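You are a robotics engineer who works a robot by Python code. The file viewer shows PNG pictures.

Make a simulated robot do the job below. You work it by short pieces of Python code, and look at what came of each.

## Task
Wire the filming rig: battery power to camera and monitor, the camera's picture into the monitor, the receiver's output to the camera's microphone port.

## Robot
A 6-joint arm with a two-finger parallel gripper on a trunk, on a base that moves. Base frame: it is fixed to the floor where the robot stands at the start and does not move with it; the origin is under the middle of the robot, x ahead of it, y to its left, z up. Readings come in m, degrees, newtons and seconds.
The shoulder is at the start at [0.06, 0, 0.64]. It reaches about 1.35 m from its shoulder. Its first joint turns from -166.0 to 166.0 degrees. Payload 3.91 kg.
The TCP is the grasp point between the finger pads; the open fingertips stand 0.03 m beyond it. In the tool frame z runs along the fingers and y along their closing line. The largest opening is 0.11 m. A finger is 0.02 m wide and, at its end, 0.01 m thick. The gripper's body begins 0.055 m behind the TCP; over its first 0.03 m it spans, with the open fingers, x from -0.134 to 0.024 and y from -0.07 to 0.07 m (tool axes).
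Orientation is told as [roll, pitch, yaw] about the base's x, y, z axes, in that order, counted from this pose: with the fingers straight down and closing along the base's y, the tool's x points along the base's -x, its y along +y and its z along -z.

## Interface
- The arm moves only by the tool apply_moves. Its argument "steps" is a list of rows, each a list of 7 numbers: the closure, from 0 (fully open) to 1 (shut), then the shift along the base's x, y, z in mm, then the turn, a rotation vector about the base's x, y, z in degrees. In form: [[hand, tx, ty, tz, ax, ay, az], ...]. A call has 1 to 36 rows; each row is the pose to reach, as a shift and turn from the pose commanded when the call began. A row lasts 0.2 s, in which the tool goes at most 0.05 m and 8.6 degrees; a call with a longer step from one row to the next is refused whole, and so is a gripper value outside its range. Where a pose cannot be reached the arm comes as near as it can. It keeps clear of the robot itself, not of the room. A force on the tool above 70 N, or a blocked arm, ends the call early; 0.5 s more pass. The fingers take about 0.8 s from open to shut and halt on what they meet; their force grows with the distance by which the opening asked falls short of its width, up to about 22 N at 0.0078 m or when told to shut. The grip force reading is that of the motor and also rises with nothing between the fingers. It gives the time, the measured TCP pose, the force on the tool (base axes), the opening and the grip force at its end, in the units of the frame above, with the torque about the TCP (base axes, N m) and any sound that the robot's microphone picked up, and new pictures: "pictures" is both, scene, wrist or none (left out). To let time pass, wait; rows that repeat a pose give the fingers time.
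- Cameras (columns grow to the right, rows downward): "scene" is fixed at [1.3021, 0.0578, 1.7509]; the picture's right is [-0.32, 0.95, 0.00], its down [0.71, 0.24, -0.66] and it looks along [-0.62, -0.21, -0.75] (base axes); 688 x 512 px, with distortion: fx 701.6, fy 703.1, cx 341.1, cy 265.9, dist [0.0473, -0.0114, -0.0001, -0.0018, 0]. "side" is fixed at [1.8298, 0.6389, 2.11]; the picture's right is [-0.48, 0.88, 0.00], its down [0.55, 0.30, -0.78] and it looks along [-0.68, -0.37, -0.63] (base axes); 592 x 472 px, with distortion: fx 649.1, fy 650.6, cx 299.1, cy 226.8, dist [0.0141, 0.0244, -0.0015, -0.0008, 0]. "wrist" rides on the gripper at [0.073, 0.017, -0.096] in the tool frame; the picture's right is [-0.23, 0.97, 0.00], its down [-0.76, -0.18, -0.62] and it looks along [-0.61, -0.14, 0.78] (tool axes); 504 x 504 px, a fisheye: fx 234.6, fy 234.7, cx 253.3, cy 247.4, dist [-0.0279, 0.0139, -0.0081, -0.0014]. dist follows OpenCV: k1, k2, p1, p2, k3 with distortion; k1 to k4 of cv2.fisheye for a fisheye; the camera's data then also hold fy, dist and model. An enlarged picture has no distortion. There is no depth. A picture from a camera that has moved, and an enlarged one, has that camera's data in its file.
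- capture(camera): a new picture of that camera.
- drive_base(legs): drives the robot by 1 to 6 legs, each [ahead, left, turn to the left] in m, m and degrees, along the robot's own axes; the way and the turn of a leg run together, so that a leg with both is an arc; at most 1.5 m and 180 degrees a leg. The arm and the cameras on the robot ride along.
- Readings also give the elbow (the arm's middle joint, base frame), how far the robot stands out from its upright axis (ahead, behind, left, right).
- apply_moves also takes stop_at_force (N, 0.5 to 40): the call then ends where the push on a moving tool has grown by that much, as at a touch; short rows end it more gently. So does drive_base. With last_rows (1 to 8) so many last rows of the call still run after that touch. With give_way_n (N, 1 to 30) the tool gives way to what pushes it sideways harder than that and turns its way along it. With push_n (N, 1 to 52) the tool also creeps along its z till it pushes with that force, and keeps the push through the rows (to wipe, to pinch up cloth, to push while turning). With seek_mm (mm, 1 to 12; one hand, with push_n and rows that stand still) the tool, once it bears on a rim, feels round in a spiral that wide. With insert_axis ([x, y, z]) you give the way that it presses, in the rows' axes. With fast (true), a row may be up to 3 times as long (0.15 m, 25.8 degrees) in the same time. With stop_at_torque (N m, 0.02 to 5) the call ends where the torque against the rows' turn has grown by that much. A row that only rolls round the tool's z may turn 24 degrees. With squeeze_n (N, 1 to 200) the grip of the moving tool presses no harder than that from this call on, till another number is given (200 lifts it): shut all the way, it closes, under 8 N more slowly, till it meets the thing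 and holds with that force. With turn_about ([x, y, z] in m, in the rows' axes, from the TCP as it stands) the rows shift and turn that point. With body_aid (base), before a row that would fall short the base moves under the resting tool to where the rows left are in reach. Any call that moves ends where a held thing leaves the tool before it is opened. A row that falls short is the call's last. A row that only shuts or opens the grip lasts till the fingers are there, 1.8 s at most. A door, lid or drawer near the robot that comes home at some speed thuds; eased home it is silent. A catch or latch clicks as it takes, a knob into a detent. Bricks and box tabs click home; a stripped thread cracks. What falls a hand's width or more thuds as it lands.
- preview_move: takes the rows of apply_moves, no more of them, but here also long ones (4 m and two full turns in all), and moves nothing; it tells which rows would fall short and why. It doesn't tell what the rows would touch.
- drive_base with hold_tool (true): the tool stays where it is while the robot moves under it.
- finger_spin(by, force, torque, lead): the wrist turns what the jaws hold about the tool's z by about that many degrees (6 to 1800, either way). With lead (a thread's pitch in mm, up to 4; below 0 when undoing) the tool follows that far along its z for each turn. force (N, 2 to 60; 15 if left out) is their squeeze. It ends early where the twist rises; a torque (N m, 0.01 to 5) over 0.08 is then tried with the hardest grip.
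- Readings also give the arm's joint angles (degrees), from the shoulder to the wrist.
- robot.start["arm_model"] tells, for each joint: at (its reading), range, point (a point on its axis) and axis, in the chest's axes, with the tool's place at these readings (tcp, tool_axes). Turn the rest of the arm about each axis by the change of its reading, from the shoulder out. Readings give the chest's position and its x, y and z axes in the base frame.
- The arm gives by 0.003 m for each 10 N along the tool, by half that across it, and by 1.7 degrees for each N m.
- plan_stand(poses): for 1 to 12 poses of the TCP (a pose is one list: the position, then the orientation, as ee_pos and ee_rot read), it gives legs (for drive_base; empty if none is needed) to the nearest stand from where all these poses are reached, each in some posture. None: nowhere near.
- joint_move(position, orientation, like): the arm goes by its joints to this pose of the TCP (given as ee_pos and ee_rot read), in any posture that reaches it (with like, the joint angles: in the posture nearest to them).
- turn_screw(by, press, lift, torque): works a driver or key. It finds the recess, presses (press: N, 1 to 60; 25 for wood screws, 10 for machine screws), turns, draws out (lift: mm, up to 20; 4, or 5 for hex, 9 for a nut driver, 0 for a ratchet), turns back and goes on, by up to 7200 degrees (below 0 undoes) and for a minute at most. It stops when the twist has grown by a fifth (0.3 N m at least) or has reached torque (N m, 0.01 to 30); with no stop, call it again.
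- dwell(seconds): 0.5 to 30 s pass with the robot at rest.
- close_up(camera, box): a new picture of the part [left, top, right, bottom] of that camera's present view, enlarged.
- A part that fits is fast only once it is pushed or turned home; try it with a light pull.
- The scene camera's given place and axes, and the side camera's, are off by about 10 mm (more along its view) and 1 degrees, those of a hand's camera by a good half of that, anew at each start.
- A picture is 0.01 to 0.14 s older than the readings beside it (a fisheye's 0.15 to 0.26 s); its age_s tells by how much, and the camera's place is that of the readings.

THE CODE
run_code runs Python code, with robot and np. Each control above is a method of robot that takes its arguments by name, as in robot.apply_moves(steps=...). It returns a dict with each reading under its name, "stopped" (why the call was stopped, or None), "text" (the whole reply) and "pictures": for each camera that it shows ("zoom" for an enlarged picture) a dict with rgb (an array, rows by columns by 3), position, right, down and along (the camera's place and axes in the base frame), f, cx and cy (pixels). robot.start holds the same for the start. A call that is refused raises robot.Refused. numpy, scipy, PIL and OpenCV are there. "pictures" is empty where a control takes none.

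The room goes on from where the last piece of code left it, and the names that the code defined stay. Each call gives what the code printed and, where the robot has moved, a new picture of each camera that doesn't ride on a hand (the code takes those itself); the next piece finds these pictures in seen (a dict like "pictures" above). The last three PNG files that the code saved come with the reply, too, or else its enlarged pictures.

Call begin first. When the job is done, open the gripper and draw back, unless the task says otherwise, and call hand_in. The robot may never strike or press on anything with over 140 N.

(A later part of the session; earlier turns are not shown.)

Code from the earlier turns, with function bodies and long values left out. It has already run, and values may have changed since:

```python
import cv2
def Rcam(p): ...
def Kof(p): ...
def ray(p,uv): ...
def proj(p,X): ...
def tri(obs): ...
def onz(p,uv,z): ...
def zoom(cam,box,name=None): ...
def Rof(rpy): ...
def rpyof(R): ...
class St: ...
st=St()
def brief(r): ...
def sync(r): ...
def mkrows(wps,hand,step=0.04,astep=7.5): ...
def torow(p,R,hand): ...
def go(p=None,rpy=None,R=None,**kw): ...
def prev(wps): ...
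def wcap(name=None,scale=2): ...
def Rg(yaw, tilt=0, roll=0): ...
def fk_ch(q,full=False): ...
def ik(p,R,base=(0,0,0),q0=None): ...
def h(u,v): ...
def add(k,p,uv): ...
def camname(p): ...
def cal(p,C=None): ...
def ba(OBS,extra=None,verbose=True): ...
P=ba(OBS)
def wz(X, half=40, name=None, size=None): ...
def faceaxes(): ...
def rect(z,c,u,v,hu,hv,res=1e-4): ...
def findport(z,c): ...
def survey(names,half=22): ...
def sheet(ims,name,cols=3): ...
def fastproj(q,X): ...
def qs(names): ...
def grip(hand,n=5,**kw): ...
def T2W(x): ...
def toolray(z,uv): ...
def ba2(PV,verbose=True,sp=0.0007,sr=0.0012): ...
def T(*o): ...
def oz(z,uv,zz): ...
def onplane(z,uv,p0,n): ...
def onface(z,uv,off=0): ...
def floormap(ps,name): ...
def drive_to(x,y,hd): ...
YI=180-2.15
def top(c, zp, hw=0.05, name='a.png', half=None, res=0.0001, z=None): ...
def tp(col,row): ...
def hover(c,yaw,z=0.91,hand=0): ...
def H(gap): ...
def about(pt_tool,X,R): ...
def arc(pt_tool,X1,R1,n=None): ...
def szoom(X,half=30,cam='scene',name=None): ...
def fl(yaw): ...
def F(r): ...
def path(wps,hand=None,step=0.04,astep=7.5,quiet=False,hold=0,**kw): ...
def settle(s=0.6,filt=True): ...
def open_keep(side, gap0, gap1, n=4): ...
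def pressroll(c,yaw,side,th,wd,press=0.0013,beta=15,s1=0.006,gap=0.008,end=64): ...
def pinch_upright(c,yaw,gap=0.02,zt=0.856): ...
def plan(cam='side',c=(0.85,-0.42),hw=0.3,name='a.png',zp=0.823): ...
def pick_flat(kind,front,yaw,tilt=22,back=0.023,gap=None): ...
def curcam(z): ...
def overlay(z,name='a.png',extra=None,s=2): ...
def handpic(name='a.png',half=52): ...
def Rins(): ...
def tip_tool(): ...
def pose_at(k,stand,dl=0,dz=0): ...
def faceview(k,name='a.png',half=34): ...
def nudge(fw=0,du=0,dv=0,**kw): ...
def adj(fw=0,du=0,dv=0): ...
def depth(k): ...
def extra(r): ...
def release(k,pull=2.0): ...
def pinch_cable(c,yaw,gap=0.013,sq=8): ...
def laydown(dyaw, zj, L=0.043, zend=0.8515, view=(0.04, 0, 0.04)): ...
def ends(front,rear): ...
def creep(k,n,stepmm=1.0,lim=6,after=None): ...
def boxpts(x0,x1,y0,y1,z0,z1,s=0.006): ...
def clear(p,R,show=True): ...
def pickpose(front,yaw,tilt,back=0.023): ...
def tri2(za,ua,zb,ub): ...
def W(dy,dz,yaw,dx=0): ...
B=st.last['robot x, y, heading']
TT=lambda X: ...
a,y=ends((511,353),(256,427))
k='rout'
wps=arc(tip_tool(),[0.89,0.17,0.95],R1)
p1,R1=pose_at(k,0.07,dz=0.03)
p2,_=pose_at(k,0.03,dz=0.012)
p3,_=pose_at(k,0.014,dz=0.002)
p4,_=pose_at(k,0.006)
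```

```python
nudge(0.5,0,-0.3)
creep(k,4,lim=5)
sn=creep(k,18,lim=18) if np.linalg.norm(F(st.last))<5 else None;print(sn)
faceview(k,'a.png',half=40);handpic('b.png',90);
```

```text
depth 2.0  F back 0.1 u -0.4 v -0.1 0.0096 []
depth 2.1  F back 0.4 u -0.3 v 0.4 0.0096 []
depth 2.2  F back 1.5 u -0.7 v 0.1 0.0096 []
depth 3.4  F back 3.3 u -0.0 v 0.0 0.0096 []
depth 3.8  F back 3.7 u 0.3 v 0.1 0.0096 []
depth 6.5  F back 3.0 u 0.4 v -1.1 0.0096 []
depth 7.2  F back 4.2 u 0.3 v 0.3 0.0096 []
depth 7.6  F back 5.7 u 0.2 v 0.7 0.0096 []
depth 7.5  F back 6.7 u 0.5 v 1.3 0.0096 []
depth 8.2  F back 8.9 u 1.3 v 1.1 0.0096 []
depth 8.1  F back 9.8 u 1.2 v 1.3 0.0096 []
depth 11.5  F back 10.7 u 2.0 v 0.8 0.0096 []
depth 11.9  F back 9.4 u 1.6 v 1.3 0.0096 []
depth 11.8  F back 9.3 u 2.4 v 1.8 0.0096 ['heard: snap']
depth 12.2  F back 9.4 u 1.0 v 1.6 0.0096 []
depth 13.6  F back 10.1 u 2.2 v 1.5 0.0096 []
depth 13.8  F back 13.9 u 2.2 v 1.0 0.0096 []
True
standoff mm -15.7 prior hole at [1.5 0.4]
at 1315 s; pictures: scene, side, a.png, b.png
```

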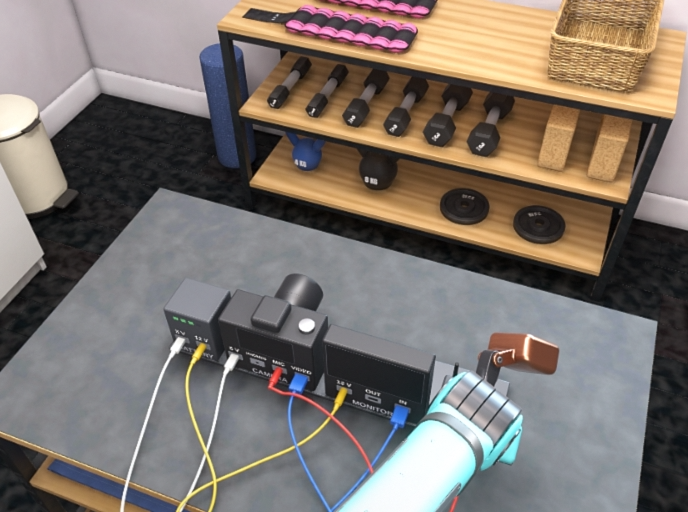

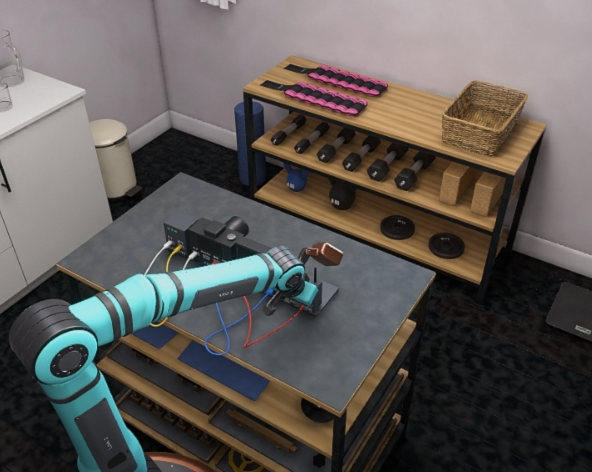

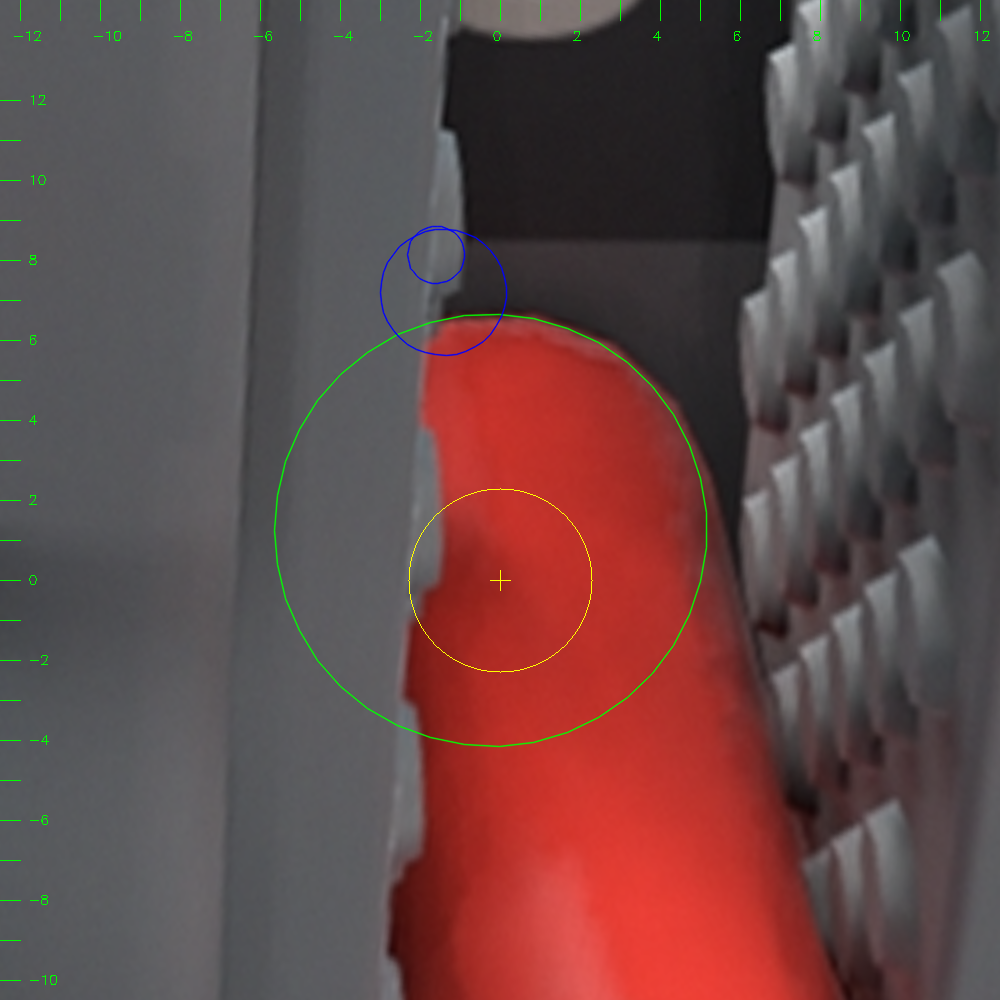

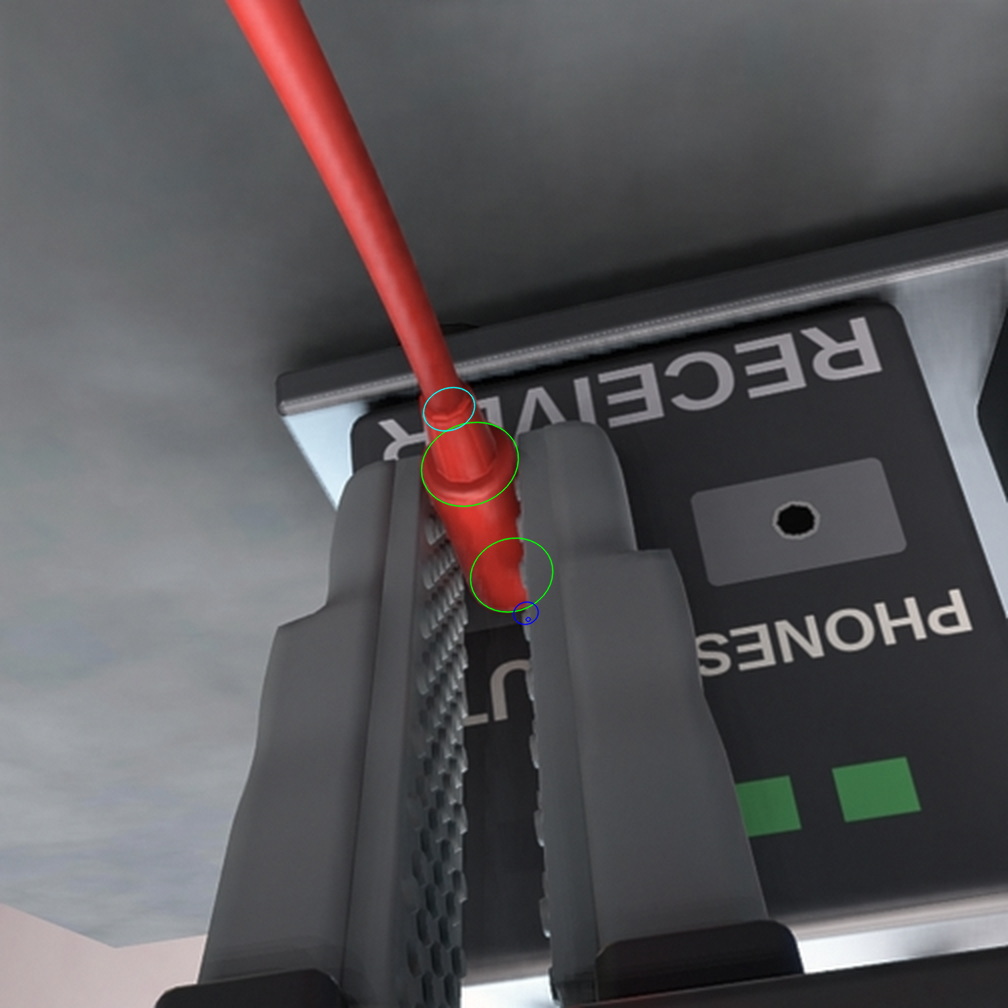

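```python
release(k)
go(st.p+[0.01,0,0.12],quiet=True)
ims=[]
n_,u_,v_=faceaxes()
for kk in ('rout','min','m12','cvid','cmic','c5','b12','b5'):
    p=np.array([P[kk][0]-0.073+0.012,P[kk][1]+0.017,1.035])
    if kk=='rout': go([0.80,0.07,1.06],R=Rg(YI,0),hand=0,quiet=True)
    assert clear(p,Rg(YI,0),False)>10
    go(p,R=Rg(YI,0),hand=0,quiet=True);settle()
    z=wz(P[kk]+n_*0.012,24);im=cv2.resize(z['rgb'],(400,400),interpolation=cv2.INTER_AREA).copy();cv2.putText(im,kk,(8,22),0,.7,(0,255,0),2);ims.append(im)
sheet(ims,'a.png',4)
```

```text
depth 13.8  F back 7.7 u 2.6 v 2.0 []
depth 13.9  F back 7.1 u 0.9 v 1.9 []
depth 13.9  F back 2.6 u 1.8 v 1.8 []
depth 13.8  F back 2.4 u 1.8 v 1.3 []
depth 14.0  F back -0.6 u 1.3 v 1.6 []
depth 13.9  F back -2.1 u 1.3 v 0.8 []
[-0.05  0.39  0.36] []
[]
at 1342 s; pictures: scene, side, a.png
```

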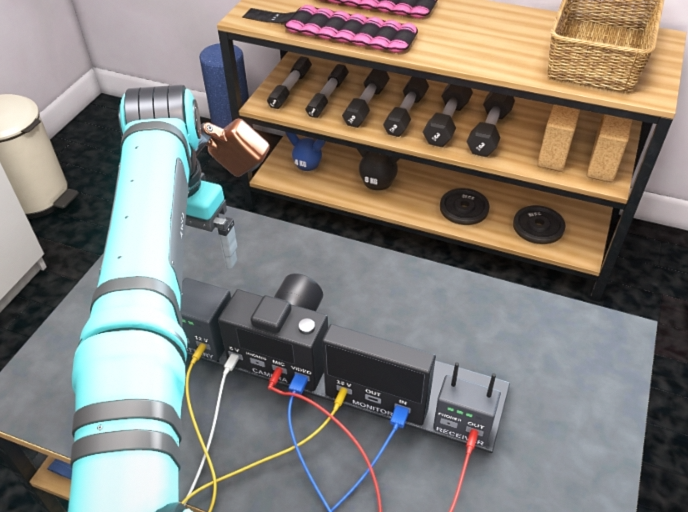

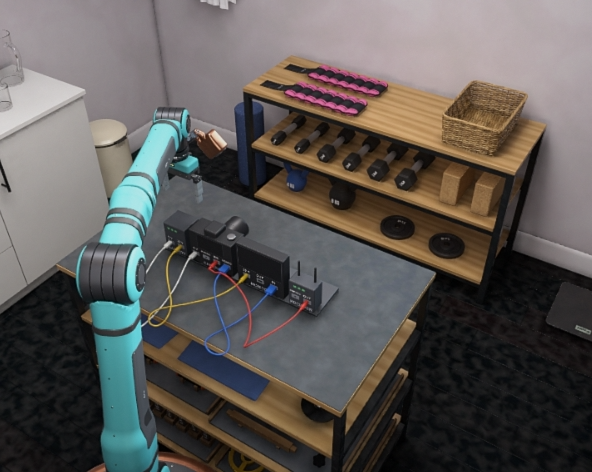

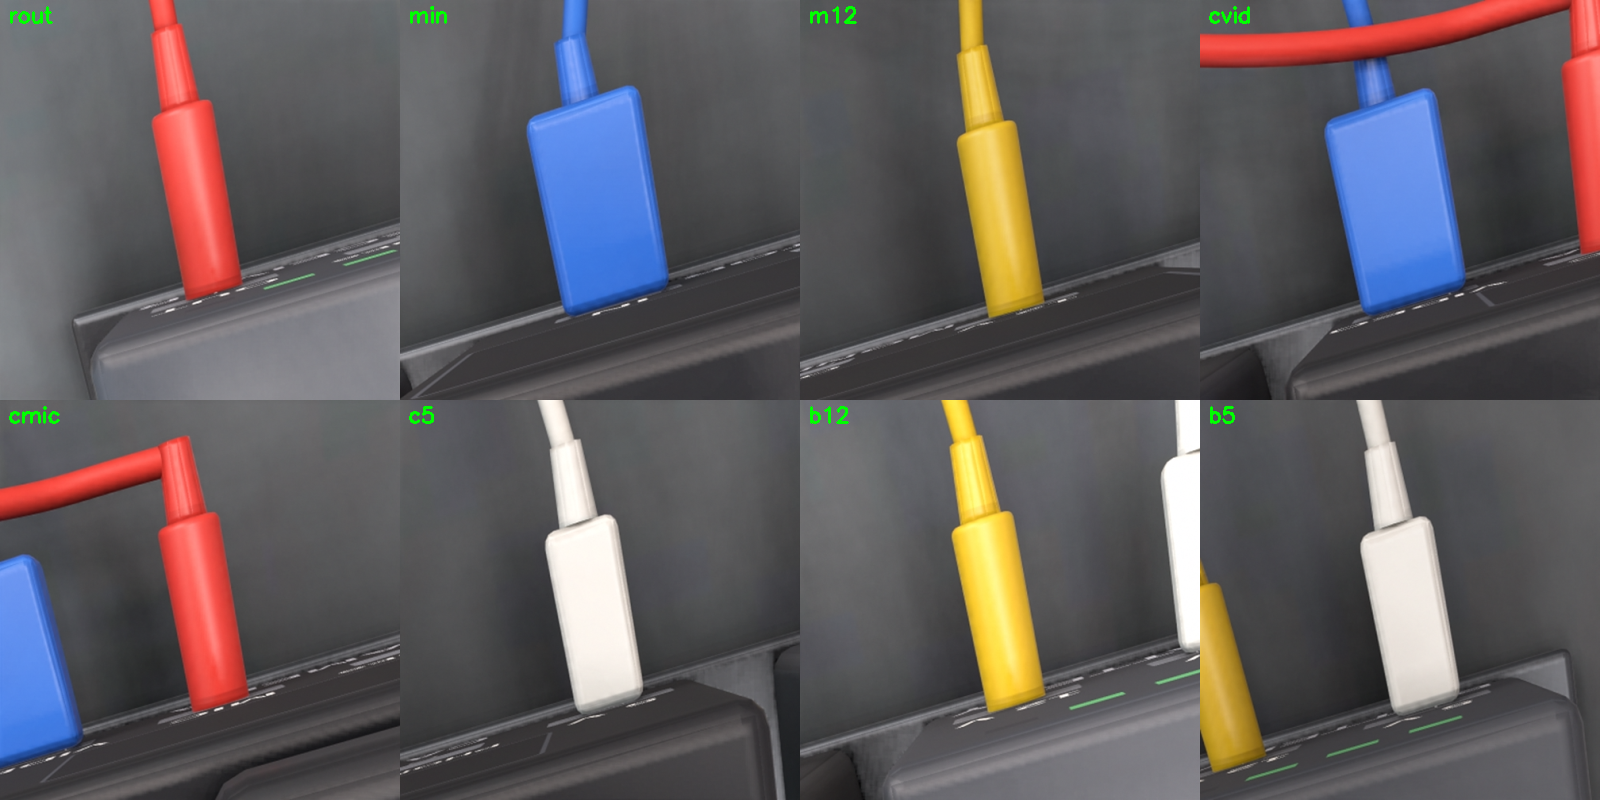

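```python
go([0.72,-0.38,1.16],R=Rg(180,0),hand=0,quiet=True)
go([0.90,-0.50,1.20],R=Rg(190,0),quiet=True)
go([1.08,-0.66,1.20],R=Rg(220,0),quiet=True)
r=settle(5);print(r['text'])
szoom([0.80,-0.17,0.87],200,'scene','a.png');szoom([0.85,-0.17,0.85],115,'side','b.png')
now=robot.capture(camera='scene')['pictures']['scene']['rgb']
sheet([robot.start['pictures']['scene']['rgb'],now],'c.png',2)
```

```text
clock: 1351.6
ee_pos: [1.0819, -0.6612, 1.2009]
ee_rot: [-0.3, -0.1, -140.1]
force: [-0.2, 0.5, -0.5]
mean force: [0.12, 0.02, 0.07]
wrist_torque: [0.02, 0.0, -0.04]
finger_gap: 0.1093
finger_force: 0.0
joint angles: [-69.1, 4.5, 0.0, 71.2, -0.4, 104.3, 27.0]
elbow: [1.2864, -0.1826, 1.2263]
robot x, y, heading: [1.384, -0.1037, 177.8]
stands out: [0.435, 0.305, 0.669, 0.305]
chest position: [1.3215, -0.0967, 0.6396]
chest axes: [[-0.9994, 0.0355, -0.0018], [-0.0355, -0.9994, -0.0022], [-0.0019, -0.0021, 1.0]]
at 1352 s; pictures: scene, side, a.png, b.png, c.png
```

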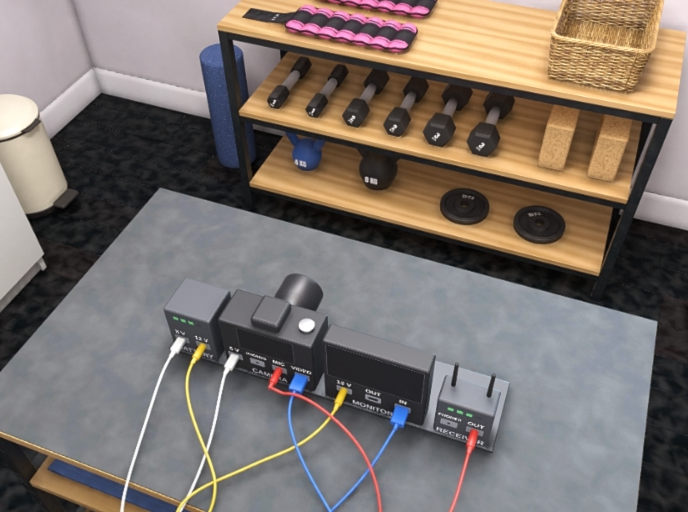

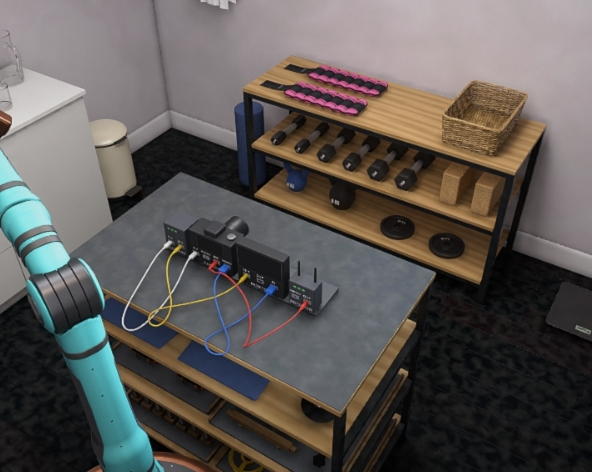

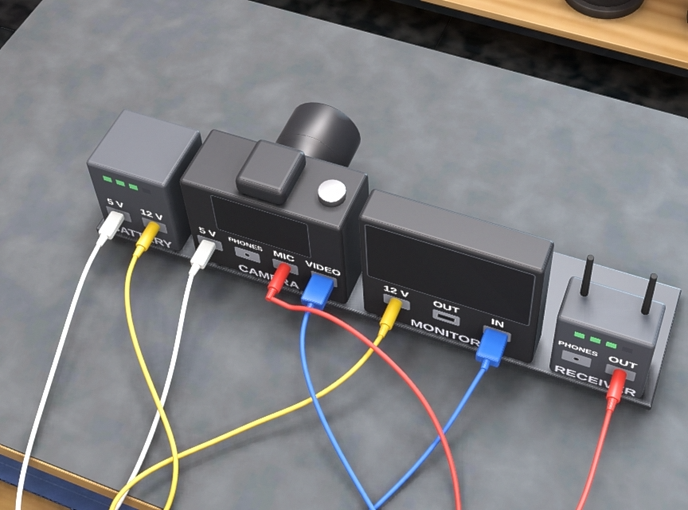

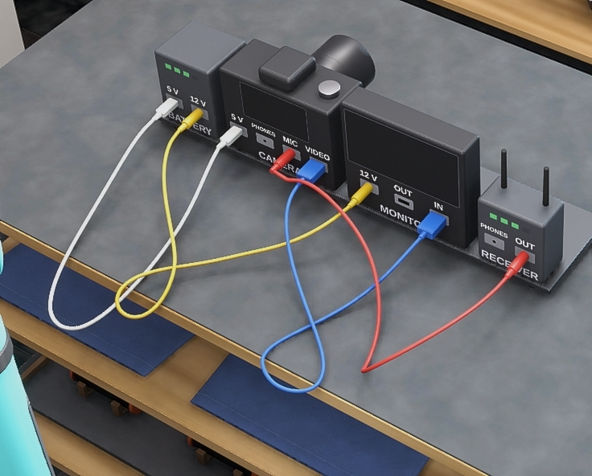

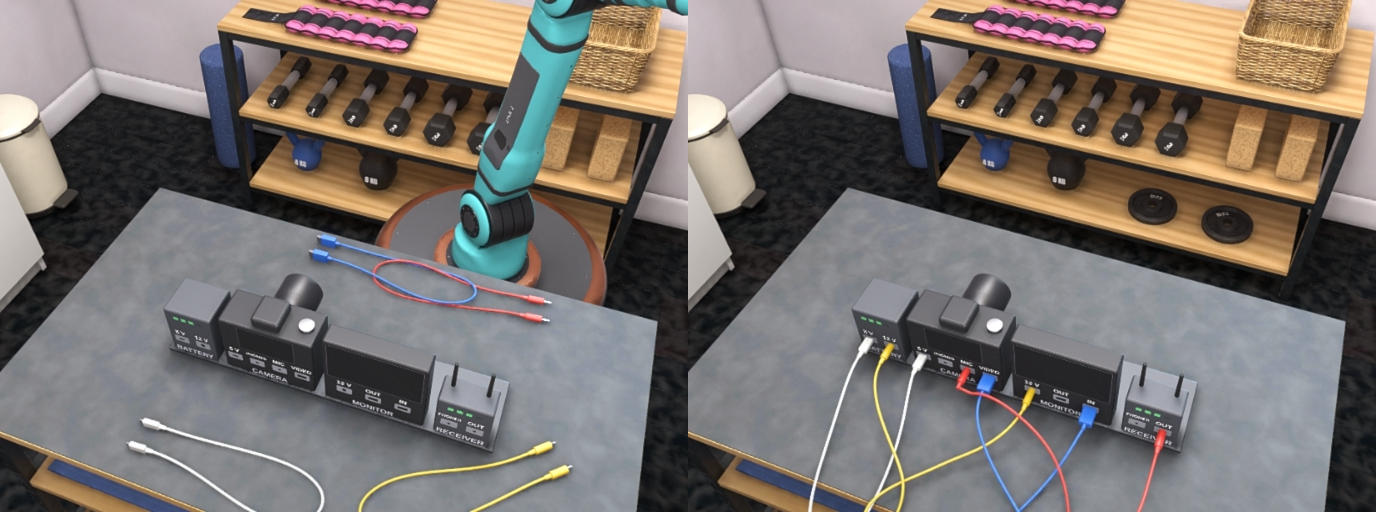

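Request:
hand_in()

```text
Handed in.
```

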